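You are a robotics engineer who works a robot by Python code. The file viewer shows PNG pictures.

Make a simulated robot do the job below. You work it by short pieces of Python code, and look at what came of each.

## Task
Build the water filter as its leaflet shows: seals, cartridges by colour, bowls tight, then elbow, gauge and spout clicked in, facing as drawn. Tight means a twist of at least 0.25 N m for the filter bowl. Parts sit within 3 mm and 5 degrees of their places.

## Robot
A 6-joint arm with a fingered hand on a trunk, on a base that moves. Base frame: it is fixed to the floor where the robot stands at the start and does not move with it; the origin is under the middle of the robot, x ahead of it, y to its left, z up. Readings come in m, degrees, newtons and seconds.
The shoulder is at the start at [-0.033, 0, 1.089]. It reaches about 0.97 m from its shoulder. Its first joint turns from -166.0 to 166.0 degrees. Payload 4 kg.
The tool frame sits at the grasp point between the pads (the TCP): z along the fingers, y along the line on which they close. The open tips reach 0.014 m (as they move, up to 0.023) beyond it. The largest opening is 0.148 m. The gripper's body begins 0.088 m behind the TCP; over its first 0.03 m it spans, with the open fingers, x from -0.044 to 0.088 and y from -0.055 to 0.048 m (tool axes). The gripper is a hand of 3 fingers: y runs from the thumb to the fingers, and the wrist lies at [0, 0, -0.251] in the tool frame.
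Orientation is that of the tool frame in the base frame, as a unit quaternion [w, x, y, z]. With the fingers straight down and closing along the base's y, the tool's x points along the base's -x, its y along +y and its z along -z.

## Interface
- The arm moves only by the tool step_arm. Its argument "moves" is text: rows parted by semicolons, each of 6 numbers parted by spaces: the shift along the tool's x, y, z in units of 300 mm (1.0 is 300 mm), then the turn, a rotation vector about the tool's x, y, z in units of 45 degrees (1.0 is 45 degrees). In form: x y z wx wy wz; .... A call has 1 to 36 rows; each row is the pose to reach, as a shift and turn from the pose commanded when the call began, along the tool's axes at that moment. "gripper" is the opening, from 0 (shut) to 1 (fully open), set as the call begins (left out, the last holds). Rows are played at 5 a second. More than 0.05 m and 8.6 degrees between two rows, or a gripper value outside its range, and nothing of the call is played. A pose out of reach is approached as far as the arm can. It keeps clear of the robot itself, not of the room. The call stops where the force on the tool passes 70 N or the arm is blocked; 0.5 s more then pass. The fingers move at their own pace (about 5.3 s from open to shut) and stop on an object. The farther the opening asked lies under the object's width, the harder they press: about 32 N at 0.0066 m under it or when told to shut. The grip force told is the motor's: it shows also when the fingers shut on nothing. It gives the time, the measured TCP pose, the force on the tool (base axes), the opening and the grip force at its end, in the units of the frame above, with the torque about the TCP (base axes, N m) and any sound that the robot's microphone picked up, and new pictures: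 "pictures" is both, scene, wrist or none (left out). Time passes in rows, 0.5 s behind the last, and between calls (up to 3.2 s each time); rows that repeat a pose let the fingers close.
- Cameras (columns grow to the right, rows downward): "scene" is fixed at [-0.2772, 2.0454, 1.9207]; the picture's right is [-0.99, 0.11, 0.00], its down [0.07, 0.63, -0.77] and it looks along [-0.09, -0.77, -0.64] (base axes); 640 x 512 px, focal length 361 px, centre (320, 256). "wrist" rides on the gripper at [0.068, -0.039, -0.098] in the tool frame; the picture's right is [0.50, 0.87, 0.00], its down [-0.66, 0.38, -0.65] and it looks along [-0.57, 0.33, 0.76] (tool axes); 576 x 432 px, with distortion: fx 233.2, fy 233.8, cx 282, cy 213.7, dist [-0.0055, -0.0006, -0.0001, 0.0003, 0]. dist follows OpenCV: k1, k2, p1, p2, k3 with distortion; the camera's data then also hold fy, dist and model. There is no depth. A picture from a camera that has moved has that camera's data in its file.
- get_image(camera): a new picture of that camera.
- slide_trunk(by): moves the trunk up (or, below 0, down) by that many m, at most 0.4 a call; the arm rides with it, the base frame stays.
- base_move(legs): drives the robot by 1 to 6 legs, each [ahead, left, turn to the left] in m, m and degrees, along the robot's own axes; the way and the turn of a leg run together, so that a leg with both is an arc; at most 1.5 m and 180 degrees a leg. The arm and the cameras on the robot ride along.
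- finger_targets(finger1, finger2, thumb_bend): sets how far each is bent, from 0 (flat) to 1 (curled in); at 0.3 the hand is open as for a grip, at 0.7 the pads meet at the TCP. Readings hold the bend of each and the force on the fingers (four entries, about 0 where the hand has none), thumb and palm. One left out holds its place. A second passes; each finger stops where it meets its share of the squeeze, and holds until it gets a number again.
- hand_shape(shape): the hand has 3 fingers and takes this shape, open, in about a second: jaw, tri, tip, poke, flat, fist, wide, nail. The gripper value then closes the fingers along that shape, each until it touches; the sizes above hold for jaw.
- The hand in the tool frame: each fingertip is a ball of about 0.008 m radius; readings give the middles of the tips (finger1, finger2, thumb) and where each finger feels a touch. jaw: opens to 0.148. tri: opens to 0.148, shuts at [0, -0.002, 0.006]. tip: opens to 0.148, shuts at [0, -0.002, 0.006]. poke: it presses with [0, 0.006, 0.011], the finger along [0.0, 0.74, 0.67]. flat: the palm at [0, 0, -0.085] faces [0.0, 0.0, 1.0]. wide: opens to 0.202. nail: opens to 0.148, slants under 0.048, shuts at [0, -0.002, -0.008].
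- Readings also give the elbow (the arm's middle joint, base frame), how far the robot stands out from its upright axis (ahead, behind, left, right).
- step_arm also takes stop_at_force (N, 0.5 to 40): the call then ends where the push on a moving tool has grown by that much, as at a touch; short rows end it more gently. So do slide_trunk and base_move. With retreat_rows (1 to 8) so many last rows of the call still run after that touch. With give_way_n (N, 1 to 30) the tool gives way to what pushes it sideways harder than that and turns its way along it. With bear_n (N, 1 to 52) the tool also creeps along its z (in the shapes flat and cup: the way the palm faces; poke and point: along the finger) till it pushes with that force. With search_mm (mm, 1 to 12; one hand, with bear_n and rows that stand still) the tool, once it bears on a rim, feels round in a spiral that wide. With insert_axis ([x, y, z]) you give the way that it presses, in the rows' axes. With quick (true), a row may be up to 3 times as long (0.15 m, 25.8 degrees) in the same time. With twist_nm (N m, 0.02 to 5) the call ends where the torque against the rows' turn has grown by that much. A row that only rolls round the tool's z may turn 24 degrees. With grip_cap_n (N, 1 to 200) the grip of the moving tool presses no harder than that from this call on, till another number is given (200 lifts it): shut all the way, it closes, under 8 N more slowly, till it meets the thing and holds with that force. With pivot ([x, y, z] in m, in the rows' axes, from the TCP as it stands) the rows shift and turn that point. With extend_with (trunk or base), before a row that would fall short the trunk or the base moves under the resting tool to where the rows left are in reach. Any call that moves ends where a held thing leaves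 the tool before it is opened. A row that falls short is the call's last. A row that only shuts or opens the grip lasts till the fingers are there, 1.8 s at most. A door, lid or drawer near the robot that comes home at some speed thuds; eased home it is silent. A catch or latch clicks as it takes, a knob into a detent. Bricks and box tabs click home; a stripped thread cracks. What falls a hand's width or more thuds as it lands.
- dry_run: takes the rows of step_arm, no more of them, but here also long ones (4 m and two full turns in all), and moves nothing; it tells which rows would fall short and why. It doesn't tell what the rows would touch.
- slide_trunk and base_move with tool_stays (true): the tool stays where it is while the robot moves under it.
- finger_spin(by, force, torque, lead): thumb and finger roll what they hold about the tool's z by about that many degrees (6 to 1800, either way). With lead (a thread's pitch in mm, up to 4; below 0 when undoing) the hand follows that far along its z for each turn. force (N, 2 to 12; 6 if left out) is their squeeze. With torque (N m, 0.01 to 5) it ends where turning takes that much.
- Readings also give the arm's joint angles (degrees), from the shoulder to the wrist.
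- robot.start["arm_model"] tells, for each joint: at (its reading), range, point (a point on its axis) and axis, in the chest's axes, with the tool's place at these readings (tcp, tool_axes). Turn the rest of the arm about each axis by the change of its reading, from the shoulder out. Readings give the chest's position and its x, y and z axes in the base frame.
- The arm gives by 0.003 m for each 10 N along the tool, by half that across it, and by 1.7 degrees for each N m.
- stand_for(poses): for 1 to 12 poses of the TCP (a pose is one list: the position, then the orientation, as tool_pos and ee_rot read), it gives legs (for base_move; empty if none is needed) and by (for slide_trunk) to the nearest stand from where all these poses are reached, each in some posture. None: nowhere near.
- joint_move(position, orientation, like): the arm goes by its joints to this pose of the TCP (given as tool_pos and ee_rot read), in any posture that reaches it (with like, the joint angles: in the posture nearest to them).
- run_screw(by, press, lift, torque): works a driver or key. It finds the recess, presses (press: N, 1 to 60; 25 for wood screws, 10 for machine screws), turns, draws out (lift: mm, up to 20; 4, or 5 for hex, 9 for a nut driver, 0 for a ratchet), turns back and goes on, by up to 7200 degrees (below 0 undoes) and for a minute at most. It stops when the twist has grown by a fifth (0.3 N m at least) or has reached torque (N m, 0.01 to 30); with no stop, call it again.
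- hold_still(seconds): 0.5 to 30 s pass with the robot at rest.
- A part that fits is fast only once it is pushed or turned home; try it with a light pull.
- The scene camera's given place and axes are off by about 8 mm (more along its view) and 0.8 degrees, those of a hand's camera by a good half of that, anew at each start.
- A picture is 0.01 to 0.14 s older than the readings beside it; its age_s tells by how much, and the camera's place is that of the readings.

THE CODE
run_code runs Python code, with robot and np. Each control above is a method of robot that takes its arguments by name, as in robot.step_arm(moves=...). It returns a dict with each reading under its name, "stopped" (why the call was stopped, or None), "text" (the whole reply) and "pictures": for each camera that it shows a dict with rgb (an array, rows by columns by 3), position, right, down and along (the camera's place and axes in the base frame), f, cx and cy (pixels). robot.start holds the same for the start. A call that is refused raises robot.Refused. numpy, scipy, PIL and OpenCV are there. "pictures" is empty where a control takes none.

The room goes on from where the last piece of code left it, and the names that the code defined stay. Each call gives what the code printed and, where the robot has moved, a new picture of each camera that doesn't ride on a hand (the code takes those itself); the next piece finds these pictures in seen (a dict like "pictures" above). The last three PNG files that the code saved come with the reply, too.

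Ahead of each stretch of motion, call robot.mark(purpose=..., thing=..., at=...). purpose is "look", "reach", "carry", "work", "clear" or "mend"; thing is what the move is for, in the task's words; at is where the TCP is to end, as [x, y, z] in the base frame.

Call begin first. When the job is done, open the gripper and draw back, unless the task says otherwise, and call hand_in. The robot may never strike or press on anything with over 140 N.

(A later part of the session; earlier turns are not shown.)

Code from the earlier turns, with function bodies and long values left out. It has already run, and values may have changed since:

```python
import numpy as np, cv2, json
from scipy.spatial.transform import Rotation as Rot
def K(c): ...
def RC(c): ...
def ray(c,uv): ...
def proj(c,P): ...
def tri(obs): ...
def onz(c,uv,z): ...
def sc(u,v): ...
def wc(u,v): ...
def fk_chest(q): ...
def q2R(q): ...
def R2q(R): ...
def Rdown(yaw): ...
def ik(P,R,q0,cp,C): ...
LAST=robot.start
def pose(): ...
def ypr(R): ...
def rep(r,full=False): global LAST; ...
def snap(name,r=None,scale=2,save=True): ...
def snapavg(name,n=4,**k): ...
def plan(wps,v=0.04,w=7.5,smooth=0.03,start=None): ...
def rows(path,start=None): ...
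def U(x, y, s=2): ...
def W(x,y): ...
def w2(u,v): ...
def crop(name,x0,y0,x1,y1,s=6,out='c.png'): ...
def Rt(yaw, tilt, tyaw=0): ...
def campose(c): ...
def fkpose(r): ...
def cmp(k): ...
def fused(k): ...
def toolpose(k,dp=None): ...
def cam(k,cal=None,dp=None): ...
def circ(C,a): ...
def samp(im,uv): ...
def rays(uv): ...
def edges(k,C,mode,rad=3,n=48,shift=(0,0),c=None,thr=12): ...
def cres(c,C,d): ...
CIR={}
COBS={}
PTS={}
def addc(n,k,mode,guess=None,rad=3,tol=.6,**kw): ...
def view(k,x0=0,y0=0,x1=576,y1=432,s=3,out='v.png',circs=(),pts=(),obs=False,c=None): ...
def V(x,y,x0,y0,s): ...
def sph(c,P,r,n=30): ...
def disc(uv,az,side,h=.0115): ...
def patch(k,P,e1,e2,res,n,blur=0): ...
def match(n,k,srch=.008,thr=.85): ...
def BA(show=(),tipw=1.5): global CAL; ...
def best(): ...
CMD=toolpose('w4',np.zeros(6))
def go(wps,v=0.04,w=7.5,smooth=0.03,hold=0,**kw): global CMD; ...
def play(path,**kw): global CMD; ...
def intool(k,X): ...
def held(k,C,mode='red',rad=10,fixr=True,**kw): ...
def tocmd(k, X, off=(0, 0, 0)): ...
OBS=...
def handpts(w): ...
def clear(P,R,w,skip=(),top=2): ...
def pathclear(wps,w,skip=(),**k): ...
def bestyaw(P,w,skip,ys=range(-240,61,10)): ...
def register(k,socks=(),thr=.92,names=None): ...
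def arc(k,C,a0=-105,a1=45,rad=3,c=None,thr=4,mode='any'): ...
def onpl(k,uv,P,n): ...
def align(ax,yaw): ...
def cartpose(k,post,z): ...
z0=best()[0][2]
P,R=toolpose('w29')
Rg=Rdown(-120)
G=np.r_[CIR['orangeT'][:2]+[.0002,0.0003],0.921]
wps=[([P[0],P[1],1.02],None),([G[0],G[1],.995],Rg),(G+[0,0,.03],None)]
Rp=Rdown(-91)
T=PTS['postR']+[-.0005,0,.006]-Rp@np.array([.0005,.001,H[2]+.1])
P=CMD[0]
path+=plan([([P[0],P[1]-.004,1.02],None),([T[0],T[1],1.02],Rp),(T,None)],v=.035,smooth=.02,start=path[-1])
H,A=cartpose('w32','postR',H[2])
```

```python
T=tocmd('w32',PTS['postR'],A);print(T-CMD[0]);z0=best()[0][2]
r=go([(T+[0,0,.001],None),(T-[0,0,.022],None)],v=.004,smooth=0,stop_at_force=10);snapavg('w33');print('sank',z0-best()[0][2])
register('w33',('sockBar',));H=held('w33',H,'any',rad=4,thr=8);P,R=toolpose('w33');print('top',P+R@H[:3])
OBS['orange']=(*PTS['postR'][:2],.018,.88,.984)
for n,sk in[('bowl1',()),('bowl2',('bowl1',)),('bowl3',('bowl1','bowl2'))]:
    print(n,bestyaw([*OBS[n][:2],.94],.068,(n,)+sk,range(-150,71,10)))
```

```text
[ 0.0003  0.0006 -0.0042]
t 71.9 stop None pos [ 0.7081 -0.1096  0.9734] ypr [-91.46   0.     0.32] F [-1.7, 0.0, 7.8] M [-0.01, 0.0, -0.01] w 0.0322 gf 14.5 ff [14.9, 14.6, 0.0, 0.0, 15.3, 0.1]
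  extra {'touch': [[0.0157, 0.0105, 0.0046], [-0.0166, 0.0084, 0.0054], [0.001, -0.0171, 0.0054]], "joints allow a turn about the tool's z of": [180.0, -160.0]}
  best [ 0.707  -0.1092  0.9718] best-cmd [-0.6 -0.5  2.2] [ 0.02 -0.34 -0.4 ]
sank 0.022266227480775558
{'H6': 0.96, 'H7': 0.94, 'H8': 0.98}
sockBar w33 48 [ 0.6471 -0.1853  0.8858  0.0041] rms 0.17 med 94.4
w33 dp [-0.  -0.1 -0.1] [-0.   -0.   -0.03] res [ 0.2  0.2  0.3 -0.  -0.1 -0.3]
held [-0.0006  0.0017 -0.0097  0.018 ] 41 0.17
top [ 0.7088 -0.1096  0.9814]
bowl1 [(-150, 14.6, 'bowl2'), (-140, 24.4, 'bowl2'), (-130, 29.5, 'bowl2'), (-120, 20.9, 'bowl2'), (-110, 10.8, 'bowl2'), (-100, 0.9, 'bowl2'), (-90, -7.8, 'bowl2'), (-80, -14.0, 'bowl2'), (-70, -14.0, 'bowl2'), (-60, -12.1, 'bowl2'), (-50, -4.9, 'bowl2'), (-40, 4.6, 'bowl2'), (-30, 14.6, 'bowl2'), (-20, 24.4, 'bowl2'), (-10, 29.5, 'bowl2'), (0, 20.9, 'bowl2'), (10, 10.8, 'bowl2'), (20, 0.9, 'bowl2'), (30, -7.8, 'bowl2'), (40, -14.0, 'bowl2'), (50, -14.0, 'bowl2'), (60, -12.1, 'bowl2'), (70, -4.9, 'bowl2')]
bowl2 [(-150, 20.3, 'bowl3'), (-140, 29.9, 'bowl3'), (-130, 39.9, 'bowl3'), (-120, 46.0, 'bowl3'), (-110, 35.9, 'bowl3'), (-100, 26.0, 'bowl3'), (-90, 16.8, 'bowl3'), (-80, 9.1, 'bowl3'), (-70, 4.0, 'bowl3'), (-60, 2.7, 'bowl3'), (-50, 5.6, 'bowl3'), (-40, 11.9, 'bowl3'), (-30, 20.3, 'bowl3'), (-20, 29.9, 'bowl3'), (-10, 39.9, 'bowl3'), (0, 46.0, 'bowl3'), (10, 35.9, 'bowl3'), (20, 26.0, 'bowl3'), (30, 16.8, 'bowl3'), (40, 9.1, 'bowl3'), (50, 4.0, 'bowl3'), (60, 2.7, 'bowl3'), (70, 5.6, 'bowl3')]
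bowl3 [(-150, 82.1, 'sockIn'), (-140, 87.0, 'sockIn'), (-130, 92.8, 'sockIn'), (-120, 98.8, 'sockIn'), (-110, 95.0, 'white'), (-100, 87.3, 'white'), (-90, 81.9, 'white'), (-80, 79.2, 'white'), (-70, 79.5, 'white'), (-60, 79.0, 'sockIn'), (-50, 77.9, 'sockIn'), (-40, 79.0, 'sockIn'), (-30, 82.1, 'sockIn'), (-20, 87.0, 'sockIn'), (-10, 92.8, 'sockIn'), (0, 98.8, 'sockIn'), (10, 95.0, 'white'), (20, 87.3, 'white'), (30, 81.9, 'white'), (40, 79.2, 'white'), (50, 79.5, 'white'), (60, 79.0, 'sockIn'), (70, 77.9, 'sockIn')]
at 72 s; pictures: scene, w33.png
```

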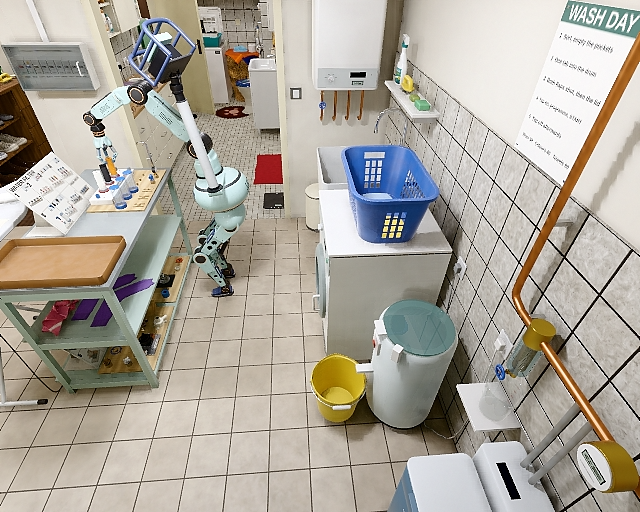

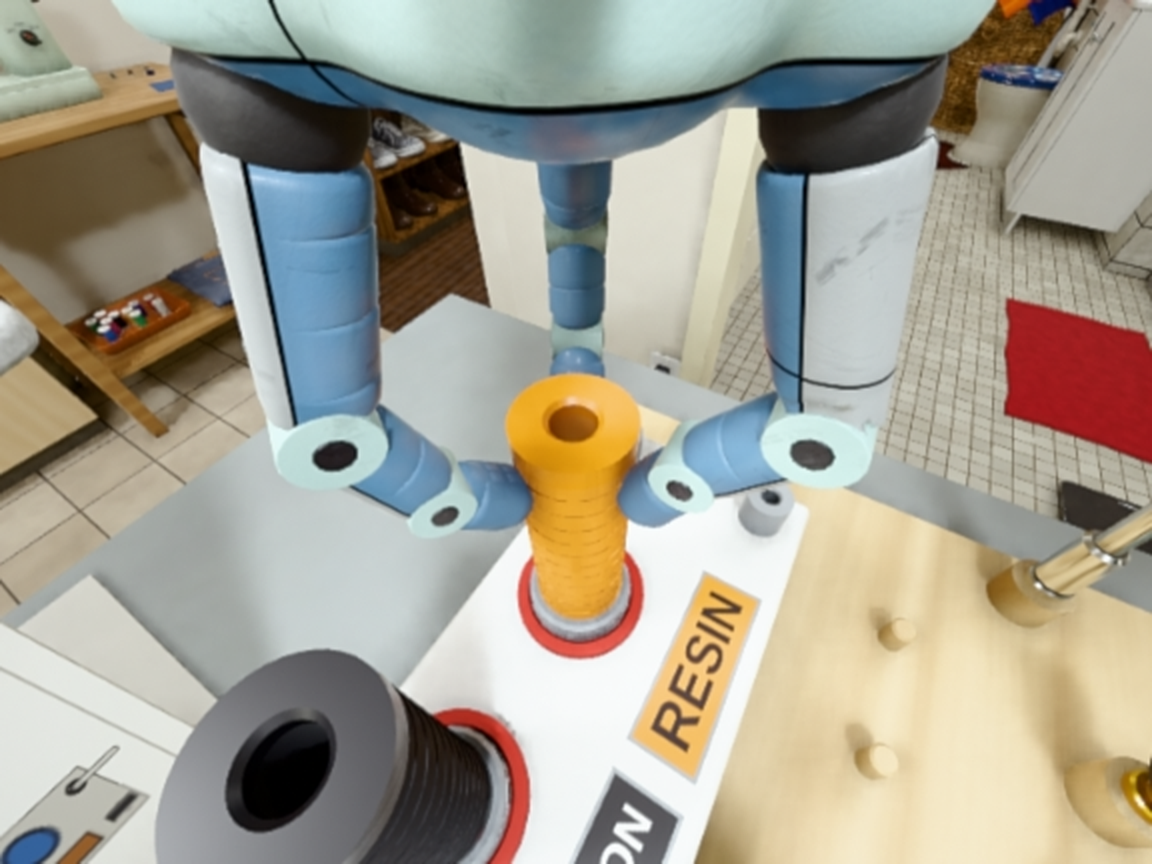

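```python
robot.mark(purpose='clear',thing='orange (resin) cartridge',at=list(CMD[0]+[0,0,.045]))
r=play([(CMD[0]+[0,0,.002],CMD[1]),(CMD[0]+[0,0,.003],CMD[1])],gripper=.46)
Rg=Rdown(0);G=np.r_[.5775,.0172,0.944];P=CMD[0]
wps=[([P[0],P[1],1.022],Rdown(-85)),([G[0]+.01,G[1]-.015,1.01],Rdown(-8)),(G+[0,0,.035],Rg)]
print(pathclear(wps,.068,('orange',)),clear(G,Rg,.068,('bowl1',)))
robot.mark(purpose='reach',thing='filter bowl',at=list(G))
path=plan(wps,w=8.2,smooth=.02,start=CMD);path+=plan([(G,None)],v=.015,start=path[-1]);play(path);snapavg('w34',scale=3)
H=held('w34',[0,0,-.007,.0257],'any',rad=5,thr=8)
view('w34',220,150,360,370,6,'v.png',circs=[H],c=cam(None))
```

```text
t 72.8 stop None pos [ 0.707 -0.11   0.973] ypr [-91.38   0.     0.16] F [-0.8, 0.5, 0.0] M [-0.01, 0.0, 0.03] w 0.0601 gf 0.1 ff [0.0, 0.0, 0.1, 0.0, 0.0, 0.0]
  extra {"joints allow a turn about the tool's z of": [180.0, -160.0]}
  best [ 0.7065 -0.1095  0.9714] best-cmd [-1.  -0.8 -1.3] [-0.   -0.18 -0.33]
(16.2, 'bowl1') [(20.9, 'bowl2'), (56.4, 'white')]
t 76.7 stop None pos [0.5765 0.019  0.9434] ypr [-0.69  0.    0.  ] F [0.0, -0.4, 0.5] M [0.0, -0.02, -0.04] w 0.0684 gf 0.0 ff [0.0, 0.0, 0.0, 0.0, 0.0, 0.0]
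  extra {"joints allow a turn about the tool's z of": [260.0, -80.0]}
  best [0.5762 0.018  0.9418] best-cmd [-1.3  0.8 -2.2] [-0.01  0.   -0.64]
held [-0.0004 -0.0003 -0.0074  0.0257] 47 0.32
at 77 s; pictures: scene, w34.png, v.png
```

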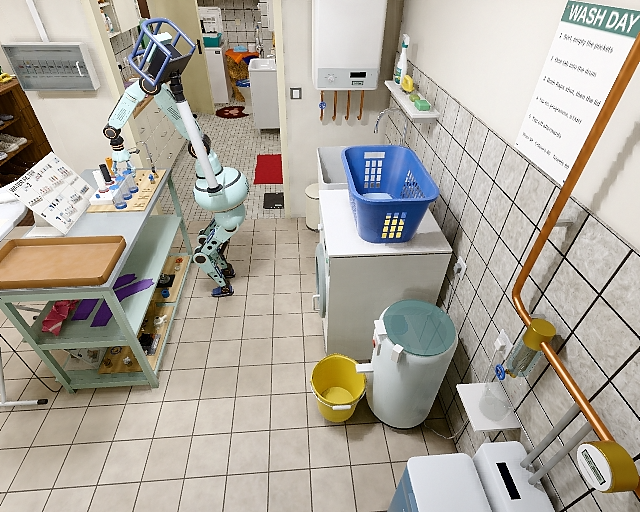

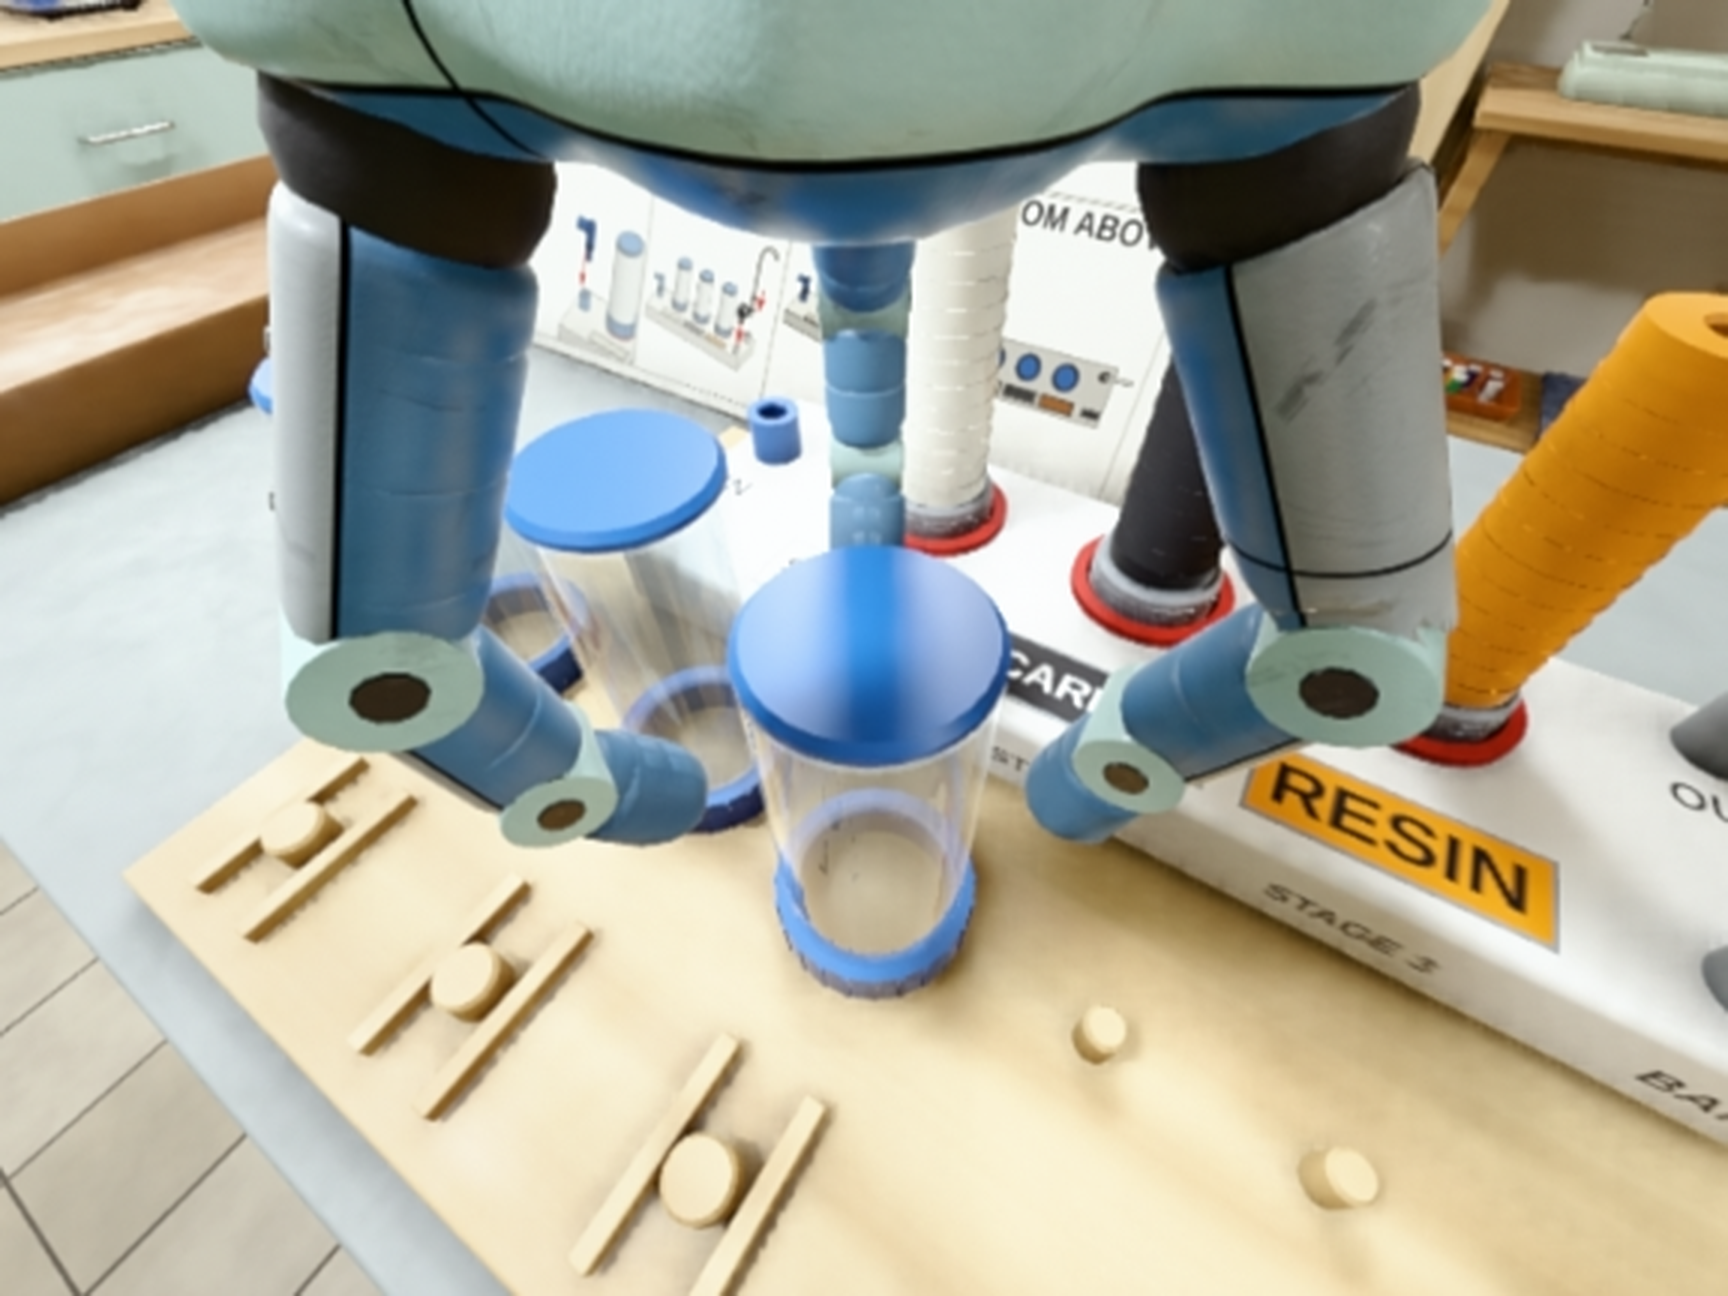

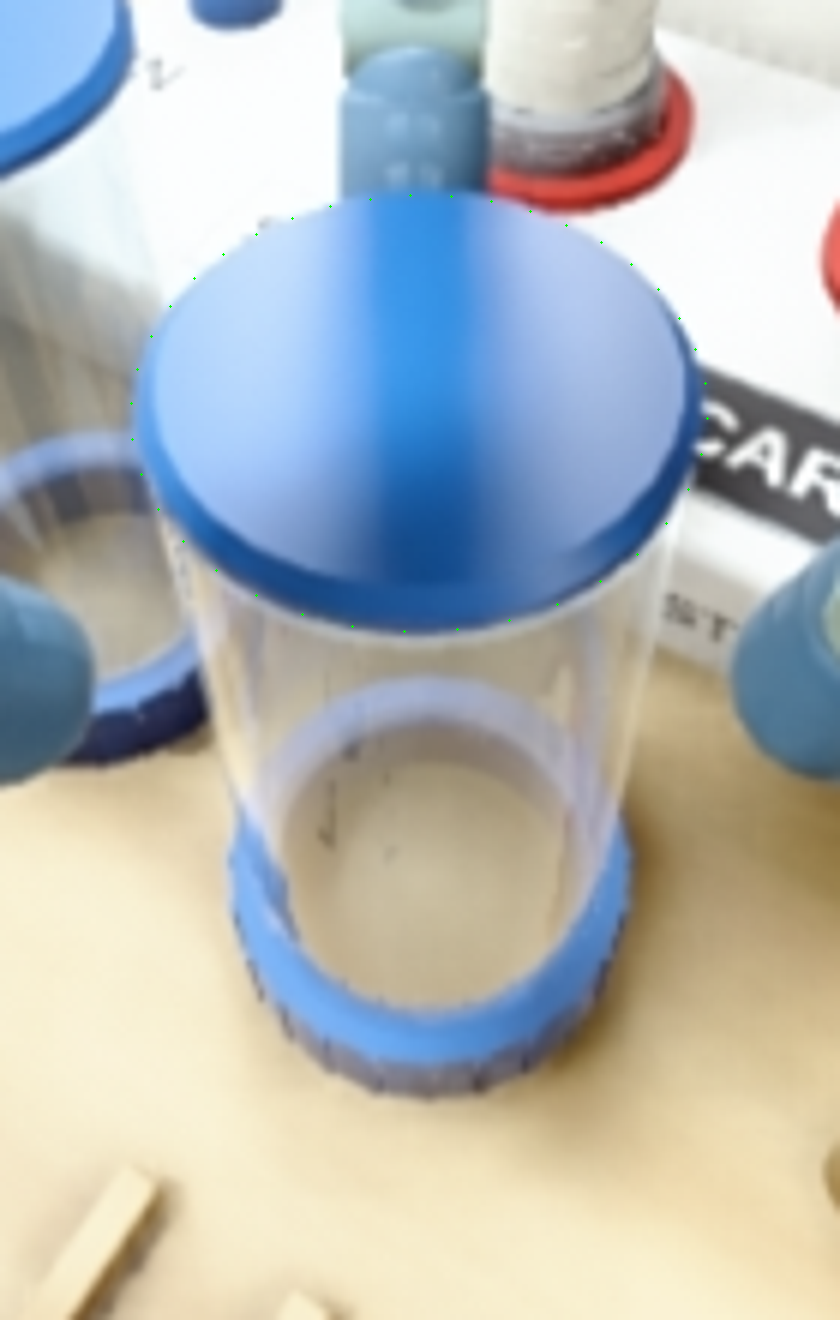

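```python
def bowlpose(k,z=-.0075,show=True,a=(0,0)):
    H=held(k,[0,0,z,.0257],'any',rad=5,thr=8)
    A=arc(k,[*a,H[2]+.1205,.0287],-100,40,rad=3,mode='blue')
    B=arc(k,[A[0],A[1],H[2]+.104,.0287],-125,65,rad=2,mode='any')
    if show: view(k,220,150,360,370,6,'v.png',circs=[H,A,B],c=cam(None))
    return H,A
H0,A0=bowlpose('w34',show=False);print(toolpose('w34')[1].T@[0,0,-.12])
d=CMD[1]@np.r_[H0[:2]-[0,.0007],0]
r=play([(CMD[0]+d,CMD[1])]*4,gripper=0.25,grip_cap_n=25);snapavg('w35');H,A=bowlpose('w35')
```

```text
held [-0.0004 -0.0003 -0.0073  0.0257] 47 0.3
arc [-0.0007 -0.0002  0.1132  0.0287] 33 0.17
arc [-0.0004 -0.0001  0.0967  0.0287] 50 0.38
[ 0.   -0.    0.12]
t 77.7 stop None pos [0.5777 0.0179 0.9423] ypr [-0.69 -0.11  0.  ] F [0.2, -0.9, 0.4] M [0.04, 0.0, 0.02] w 0.0475 gf 25.0 ff [21.1, 21.3, 0.1, 0.2, 21.2, 0.0]
  extra {'mean force': [0.02, 0.04, 0.02], 'touch': [[0.022, 0.0123, 0.0044], [-0.0198, 0.0132, 0.005], [0.0, -0.0231, 0.0051]], "joints allow a turn about the tool's z of": [260.0, -80.0]}
  best [0.577  0.0171 0.9412] best-cmd [-0.9  0.9 -2.8] [-0.01 -0.06 -0.59]
held [ 0.0011  0.0003 -0.0092  0.0257] 44 0.55
arc [-0.0006  0.0012  0.1113  0.0287] 34 0.21
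arc [-0.0001  0.0013  0.0948  0.0287] 49 0.4
at 78 s; pictures: scene, w35.png, v.png
```

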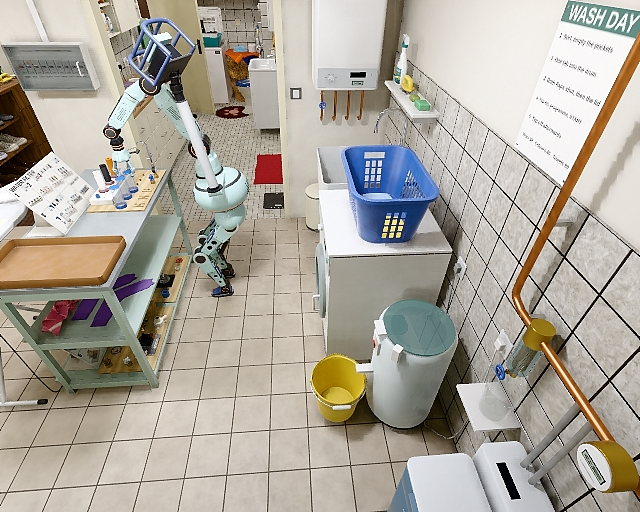

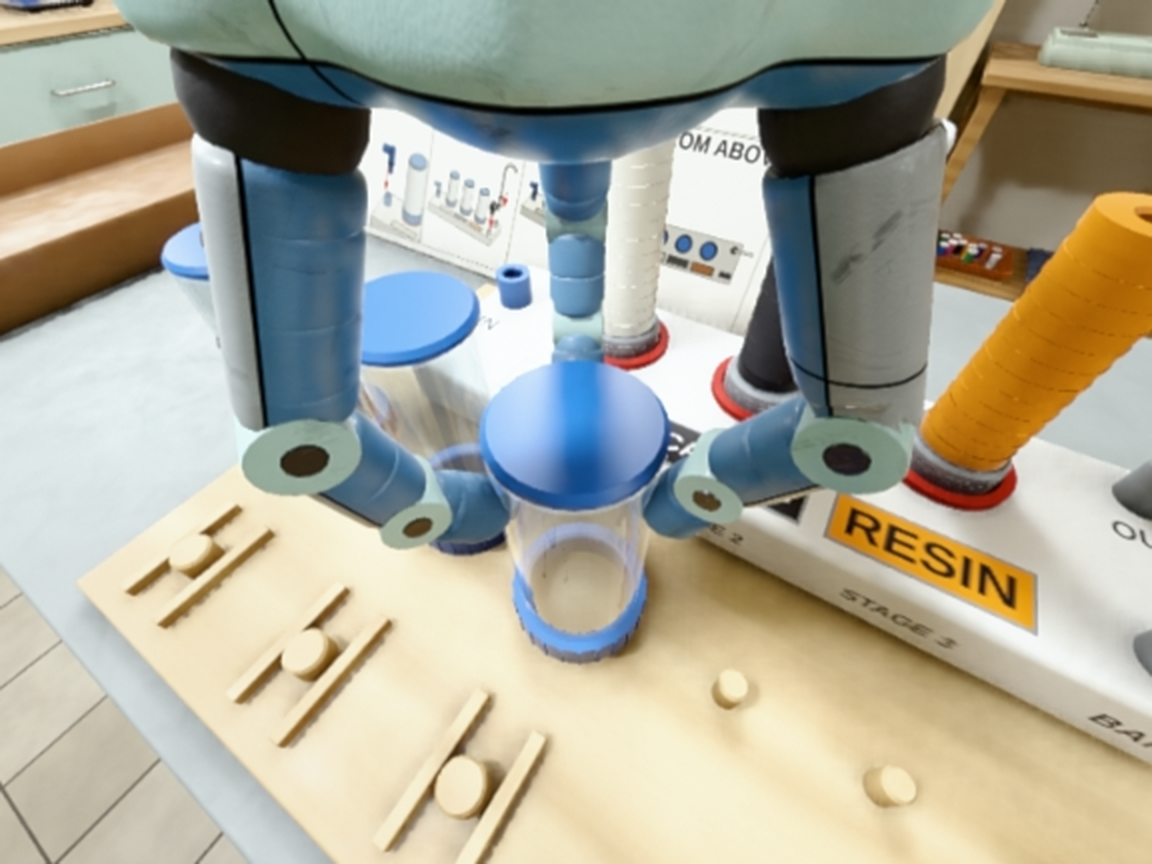

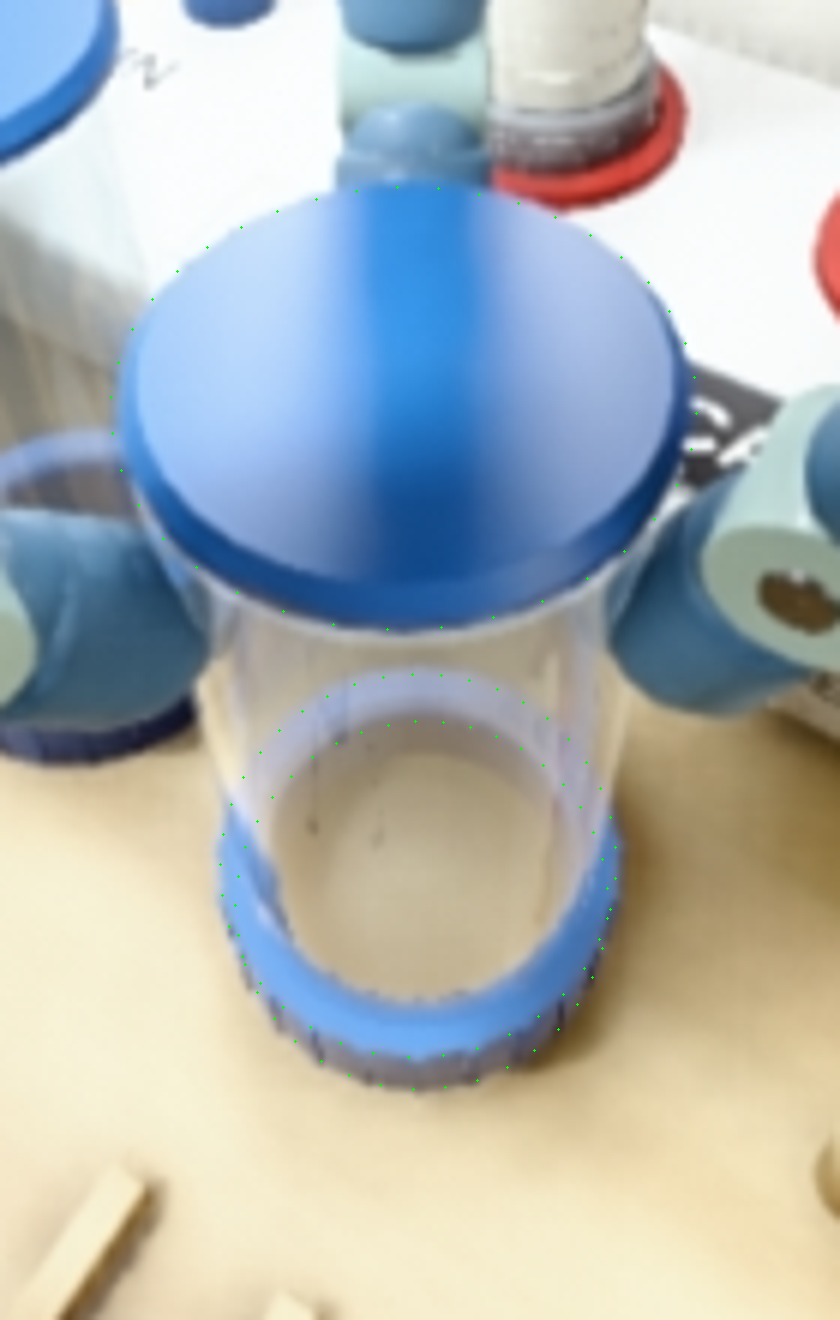

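```python
CMD=(CMD[0]+[-.0005,.0005,-.002],Rot.from_euler('z',-.45,degrees=True).as_matrix()@CMD[1])
del OBS['bowl1']
Rp=Rdown(75);T=np.r_[PTS['postM'][:2]-[.0005,0],.993]-Rp@A[:3];P=CMD[0]
robot.mark(purpose='carry',thing='filter bowl',at=[T[0],T[1],.99])
wps=[([P[0],P[1],1.01],Rdown(5)),([P[0]+.03,P[1]-.012,1.115],Rdown(35)),([T[0],T[1],1.118],Rp),(T,None)]
print(pathclear(wps,.05),robot.dry_run(moves=rows(plan(wps,start=CMD),CMD))['text'])
go(wps,v=.035,smooth=.02);snapavg('w36',scale=2);print(LAST['joint angles'])
register('w36');H,A=bowlpose('w36',-.009);print('cart',intool('w36',[*PTS['postM'][:2],.982]))
```

```text
(21.5, 'bowl2') every row is in reach
fingertips at the last pose, as now bent (base frame): [[0.693, -0.043, 1.101], [0.706, 0.006, 1.101], [0.743, -0.029, 1.102]]
t 80.8 stop None pos [ 0.7147 -0.0217  1.1068] ypr [74.73 -0.25 -0.05] F [0.1, 0.4, -1.2] M [0.0, 0.03, -0.03] w 0.0476 gf 24.9 ff [21.3, 21.9, 0.0, 0.0, 21.7, 0.0]
  extra {'touch': [[0.0221, 0.0133, 0.0042], [-0.0211, 0.0131, 0.0051], [0.0003, -0.024, 0.0052]], "joints allow a turn about the tool's z of": [340.0, 0.0]}
  best [ 0.7139 -0.0217  1.1053] best-cmd [0.4 0.1 1. ] [ 0.25 -0.11 -0.2 ]
[2.6, 21.1, 0.0, 71.8, 0.7, 77.8, -167.5]
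{'H4': 0.98, 'H5': 0.99, 'H6': 0.98, 'H7': 0.97}
w36 dp [ 1.1 -0.4 -0.1] [-0.01 -0.02  0.01] res [ 0.   0.1  0.   0.2 -0.1 -0.3 -0.1 -0.1]
held [ 0.0008  0.001  -0.0091  0.0257] 47 0.76
arc [0.0005 0.0011 0.1114 0.0287] 30 0.21
arc [-0.0004  0.0009  0.0949  0.0287] 43 0.22
cart [-0.0001  0.0023  0.1234]
at 81 s; pictures: scene, w36.png, v.png
```

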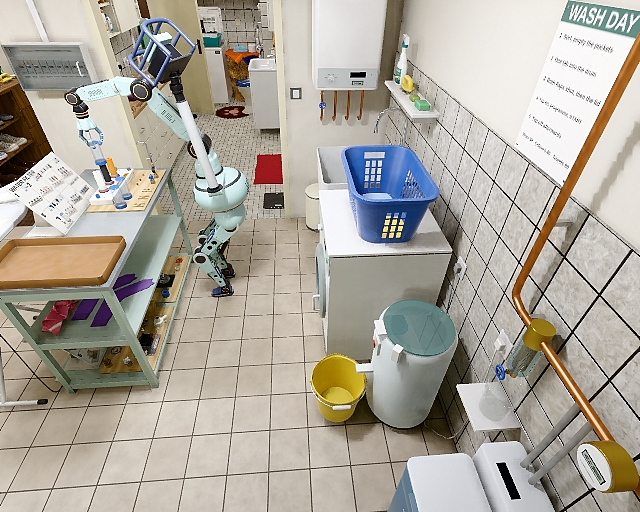

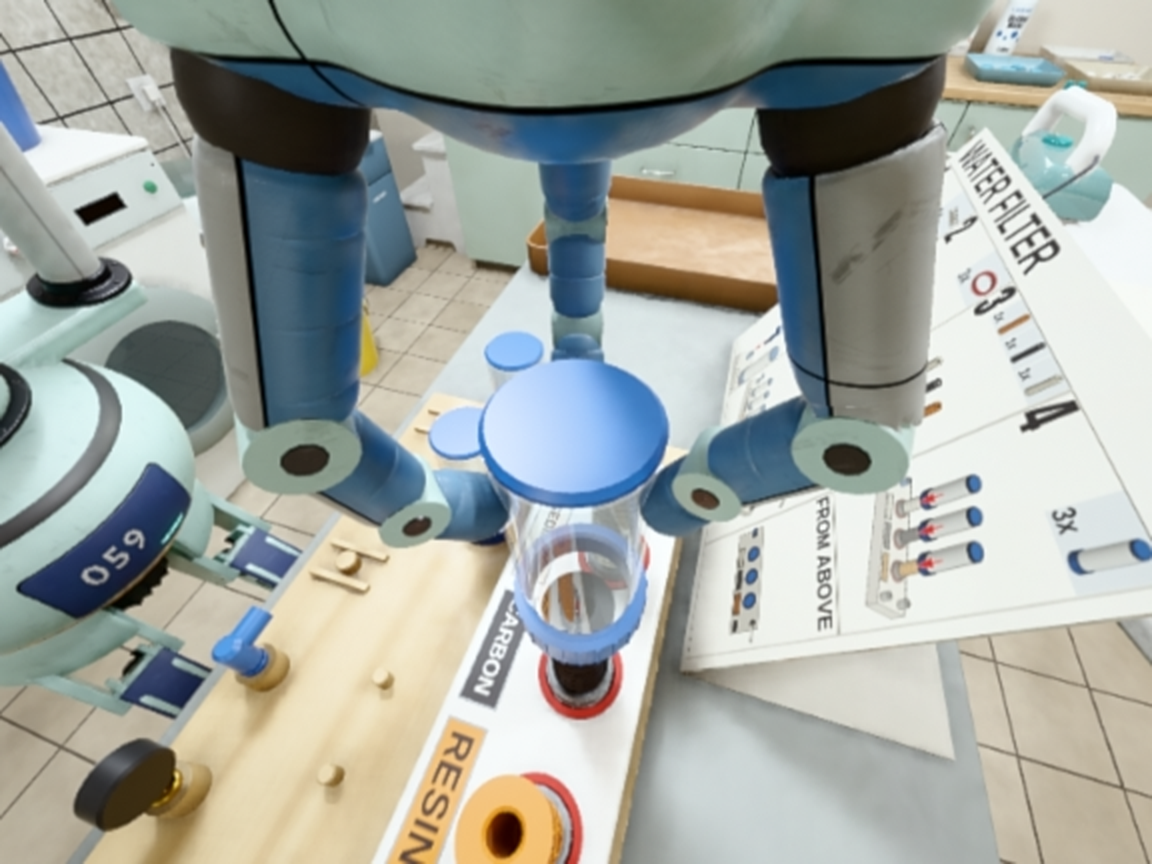

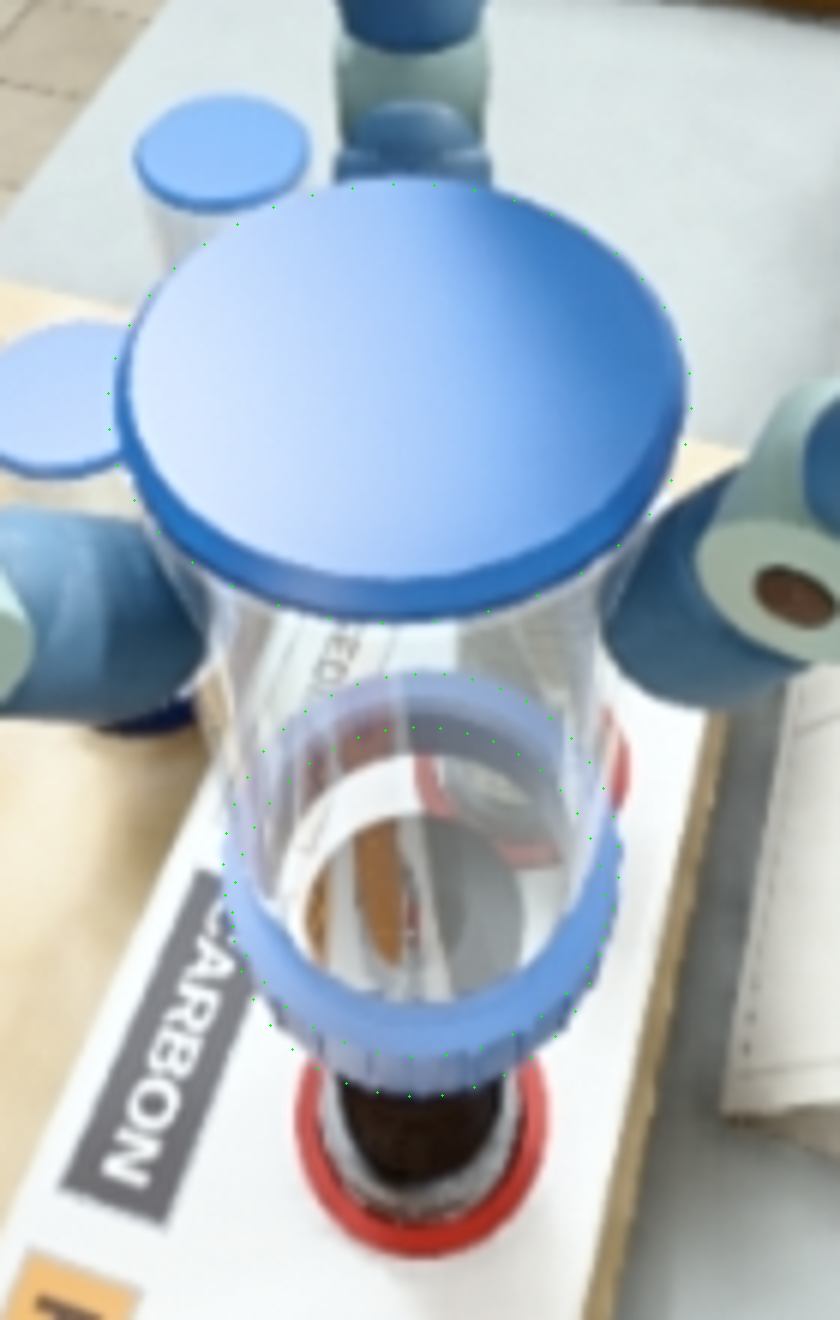

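```python
AB=np.array([0.0001,.001,.1112])
T=tocmd('w36',[*PTS['postM'][:2],.887],AB);print(T-CMD[0])
r=go([([T[0],T[1],CMD[0][2]-.008],None),(T,None)],v=.016,smooth=0.004);snapavg('w37')
register('w37',('sockIn',));H,A=bowlpose('w37',-.009);print('boss',intool('w37',[*PTS['postM'][:2],.882]))
```

```text
[-0.0012  0.0006 -0.1072]
t 82.8 stop None pos [ 0.7148 -0.0214  0.9993] ypr [75.3  -0.25 -0.05] F [0.1, 0.3, -1.0] M [0.02, 0.01, -0.02] w 0.0475 gf 24.4 ff [21.4, 21.0, 0.1, 0.0, 22.5, 0.0]
  extra {'touch': [[0.0216, 0.0131, 0.0048], [-0.0213, 0.0129, 0.0047], [0.0, -0.0236, 0.0053]], "joints allow a turn about the tool's z of": [340.0, 0.0]}
  best [ 0.7136 -0.0209  0.998 ] best-cmd [1.2 0.3 0.9] [ 0.23 -0.11  0.3 ]
{'H4': 0.97, 'H5': 0.98}
sockIn w37 16 [0.7199 0.1444 0.8859 0.0078] rms 0.28 med 16.2
w37 dp [0.4 0.4 0.7] [ 0.05 -0.03  0.45] res [-0.5 -0.6 -0.3 -0.5]
held [ 0.0013  0.0009 -0.0097  0.0257] 47 0.51
arc [0.0004 0.0008 0.1108 0.0287] 37 0.39
arc [-0.0001  0.001   0.0943  0.0287] 46 0.31
boss [0.0013 0.0011 0.1167]
at 83 s; pictures: scene, w37.png, v.png
```

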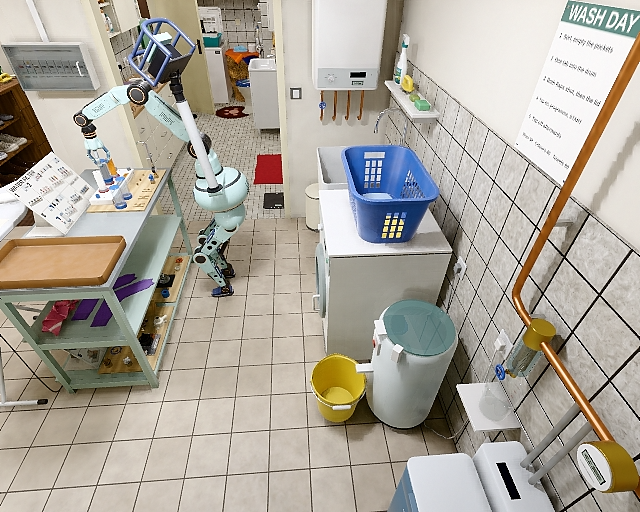

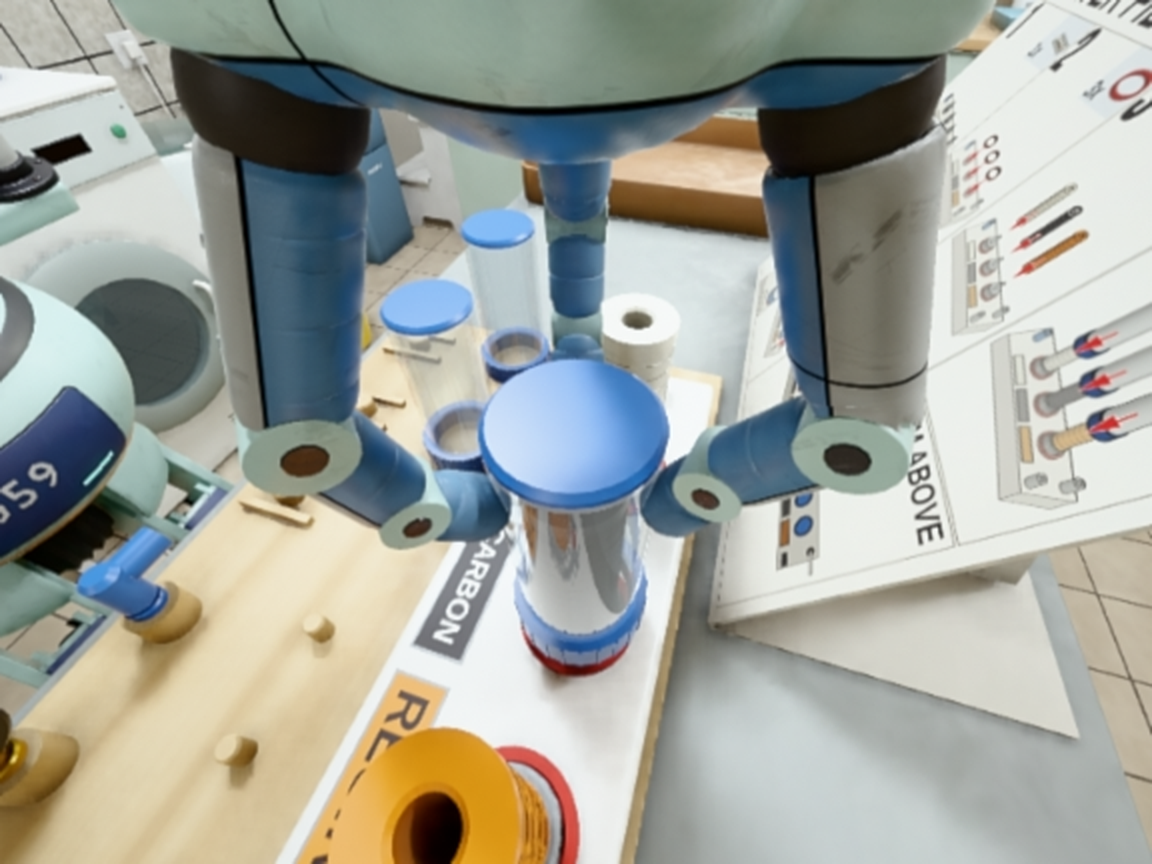

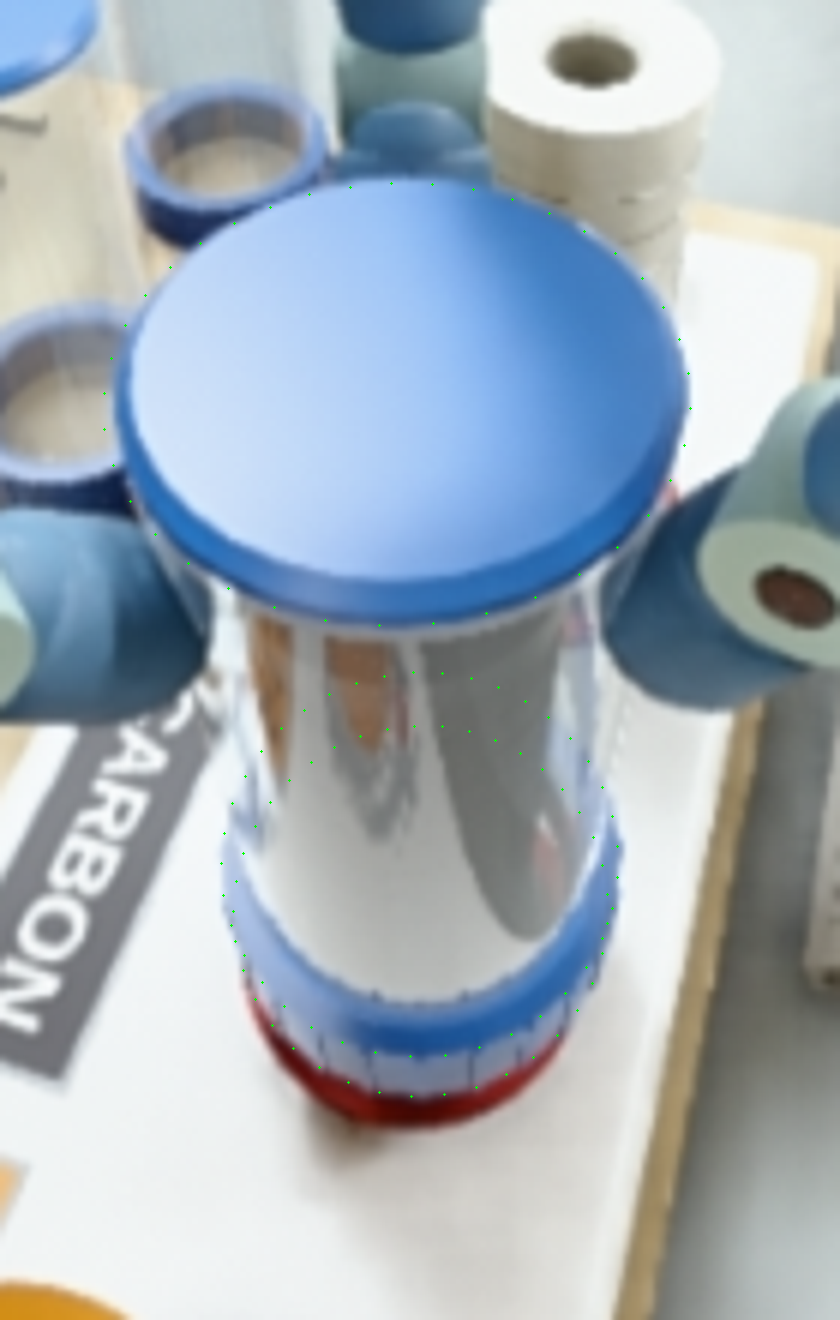

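```python
del COBS['sockIn','w37'];register('w37',thr=.9);print('boss',intool('w37',[*PTS['postM'][:2],.882]))
T=tocmd('w37',[*PTS['postM'][:2],.882],AB);print(T-CMD[0]);z0=best()[0][2]
r=go([(T+[0,0,.001],None),(T-[0,0,.015],None)],v=.003,smooth=0,stop_at_force=5);snapavg('w38');print('sank',z0-best()[0][2])
register('w38',thr=.9);P,R=toolpose('w38');print('bottom',P+R@AB)
```

```text
{'H4': 0.97, 'H5': 0.98}
w37 dp [ 0.8 -0.1 -0.2] [-0.   -0.01  0.  ] res [-0.1 -0.  -0.  -0.1]
boss [0.0009 0.0016 0.1158]
[-0.0008 -0.0006 -0.0046]
t 84.2 stop stopped in row 5: the force on the tool changed by as much as was asked; the commanded pose now lies on the row's line, as far along as the tool got pos [ 0.7134 -0.0211  0.9932] ypr [75.21 -0.25 -0.05] F [-0.8, 1.6, 1.8] M [-0.01, 0.0, 0.06] w 0.0473 gf 24.8 ff [21.6, 21.9, 0.0, 0.1, 22.2, 0.0]
  extra {'touch': [[0.021, 0.0126, 0.0042], [-0.0218, 0.0129, 0.0052], [-0.0001, -0.0239, 0.0049]], "joints allow a turn about the tool's z of": [340.0, 0.0], 'stopped in row 5': "the force on the tool changed by as much as was asked; the commanded pose now lies on the row's line, as far along as the tool got"}
  best [ 0.712  -0.0215  0.992 ] best-cmd [0. 0. 0.] [0. 0. 0.]
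sank 0.00594755410787684
{'H4': 0.97, 'H5': 0.98}
w38 dp [ 1.  -0.1 -0.3] [-0.   -0.01  0.  ] res [-0.1 -0.1 -0.1 -0. ]
bottom [ 0.7125 -0.0209  0.8807]
at 84 s; pictures: scene, w38.png
```

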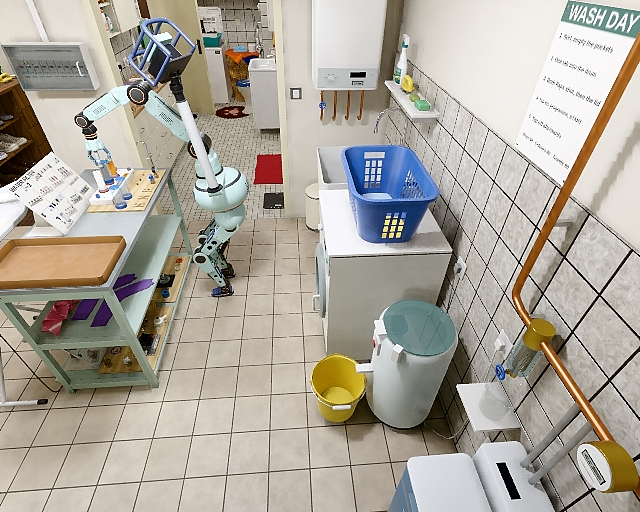

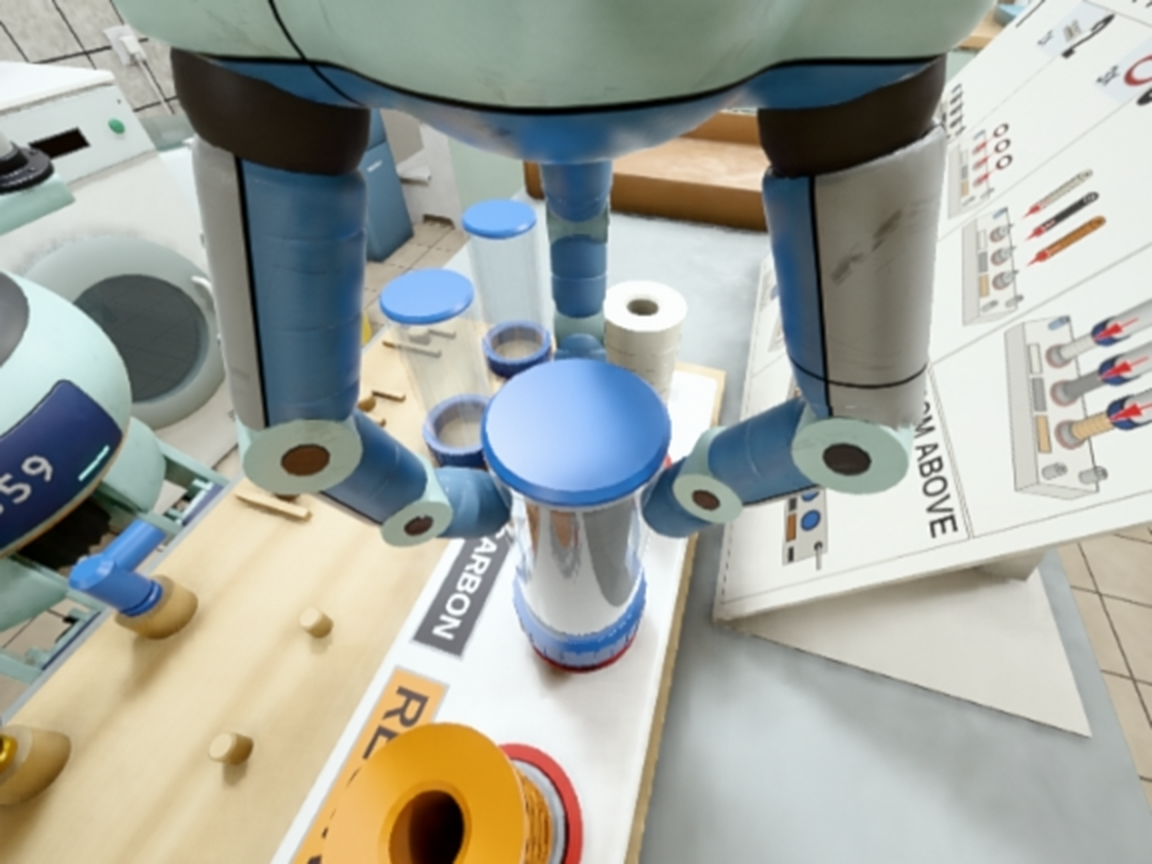

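```python
H,A=bowlpose('w38',-.0095,show=False)
def screw(deg,step,tw,bear=6,piv=(0.0003,0.001,0)):
    global CMD
    n=int(round(abs(deg)/step));y0=ypr(best()[1])[0];z0=best()[0][2]
    kw=dict(bear_n=bear) if bear else {}
    r=robot.step_arm(moves='; '.join('0 0 0 0 0 %.5f'%(deg*(i+1)/n/45) for i in range(n)),pivot=list(piv),twist_nm=tw,**kw);rep(r)
    CMD=best();print('  turned',round((y0-ypr(CMD[1])[0]+5)%360-5,1),'sank',round((z0-CMD[0][2])*1e3,1),CMD[0],'j7',r['joint angles'][6]);return r
robot.mark(purpose='work',thing='filter bowl',at=list(CMD[0]-[0,0,.009]))
r=screw(96,8,.2);snapavg('w39');H,A=bowlpose('w39',-.0095)
```

```text
held [ 0.0002  0.0009 -0.0093  0.0257] 47 0.59
arc [0.0009 0.0012 0.1112 0.0287] 33 0.3
arc [0.0001 0.0012 0.0947 0.0287] 44 0.3
t 87.2 stop None pos [ 0.7121 -0.022   0.9931] ypr [-20.98  -0.09   0.13] F [1.8, 3.2, 4.1] M [0.01, 0.03, 0.05] w 0.0474 gf 24.8 ff [23.7, 22.5, 0.0, 0.1, 22.2, 0.0]
  extra {'touch': [[0.0226, 0.0128, 0.0042], [-0.0205, 0.0128, 0.0054], [-0.0004, -0.0243, 0.0049]], "joints allow a turn about the tool's z of": [240.0, -100.0]}
  turned 96.2 sank 1.1 [ 0.7114 -0.0221  0.9909] j7 -71.6
held [-0.0001  0.0014 -0.0091  0.0257] 48 0.57
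arc [-0.0002  0.0011  0.1114  0.0287] 34 0.11
arc [-0.0001  0.0015  0.0949  0.0287] 47 0.35
at 87 s; pictures: scene, w39.png, v.png
```

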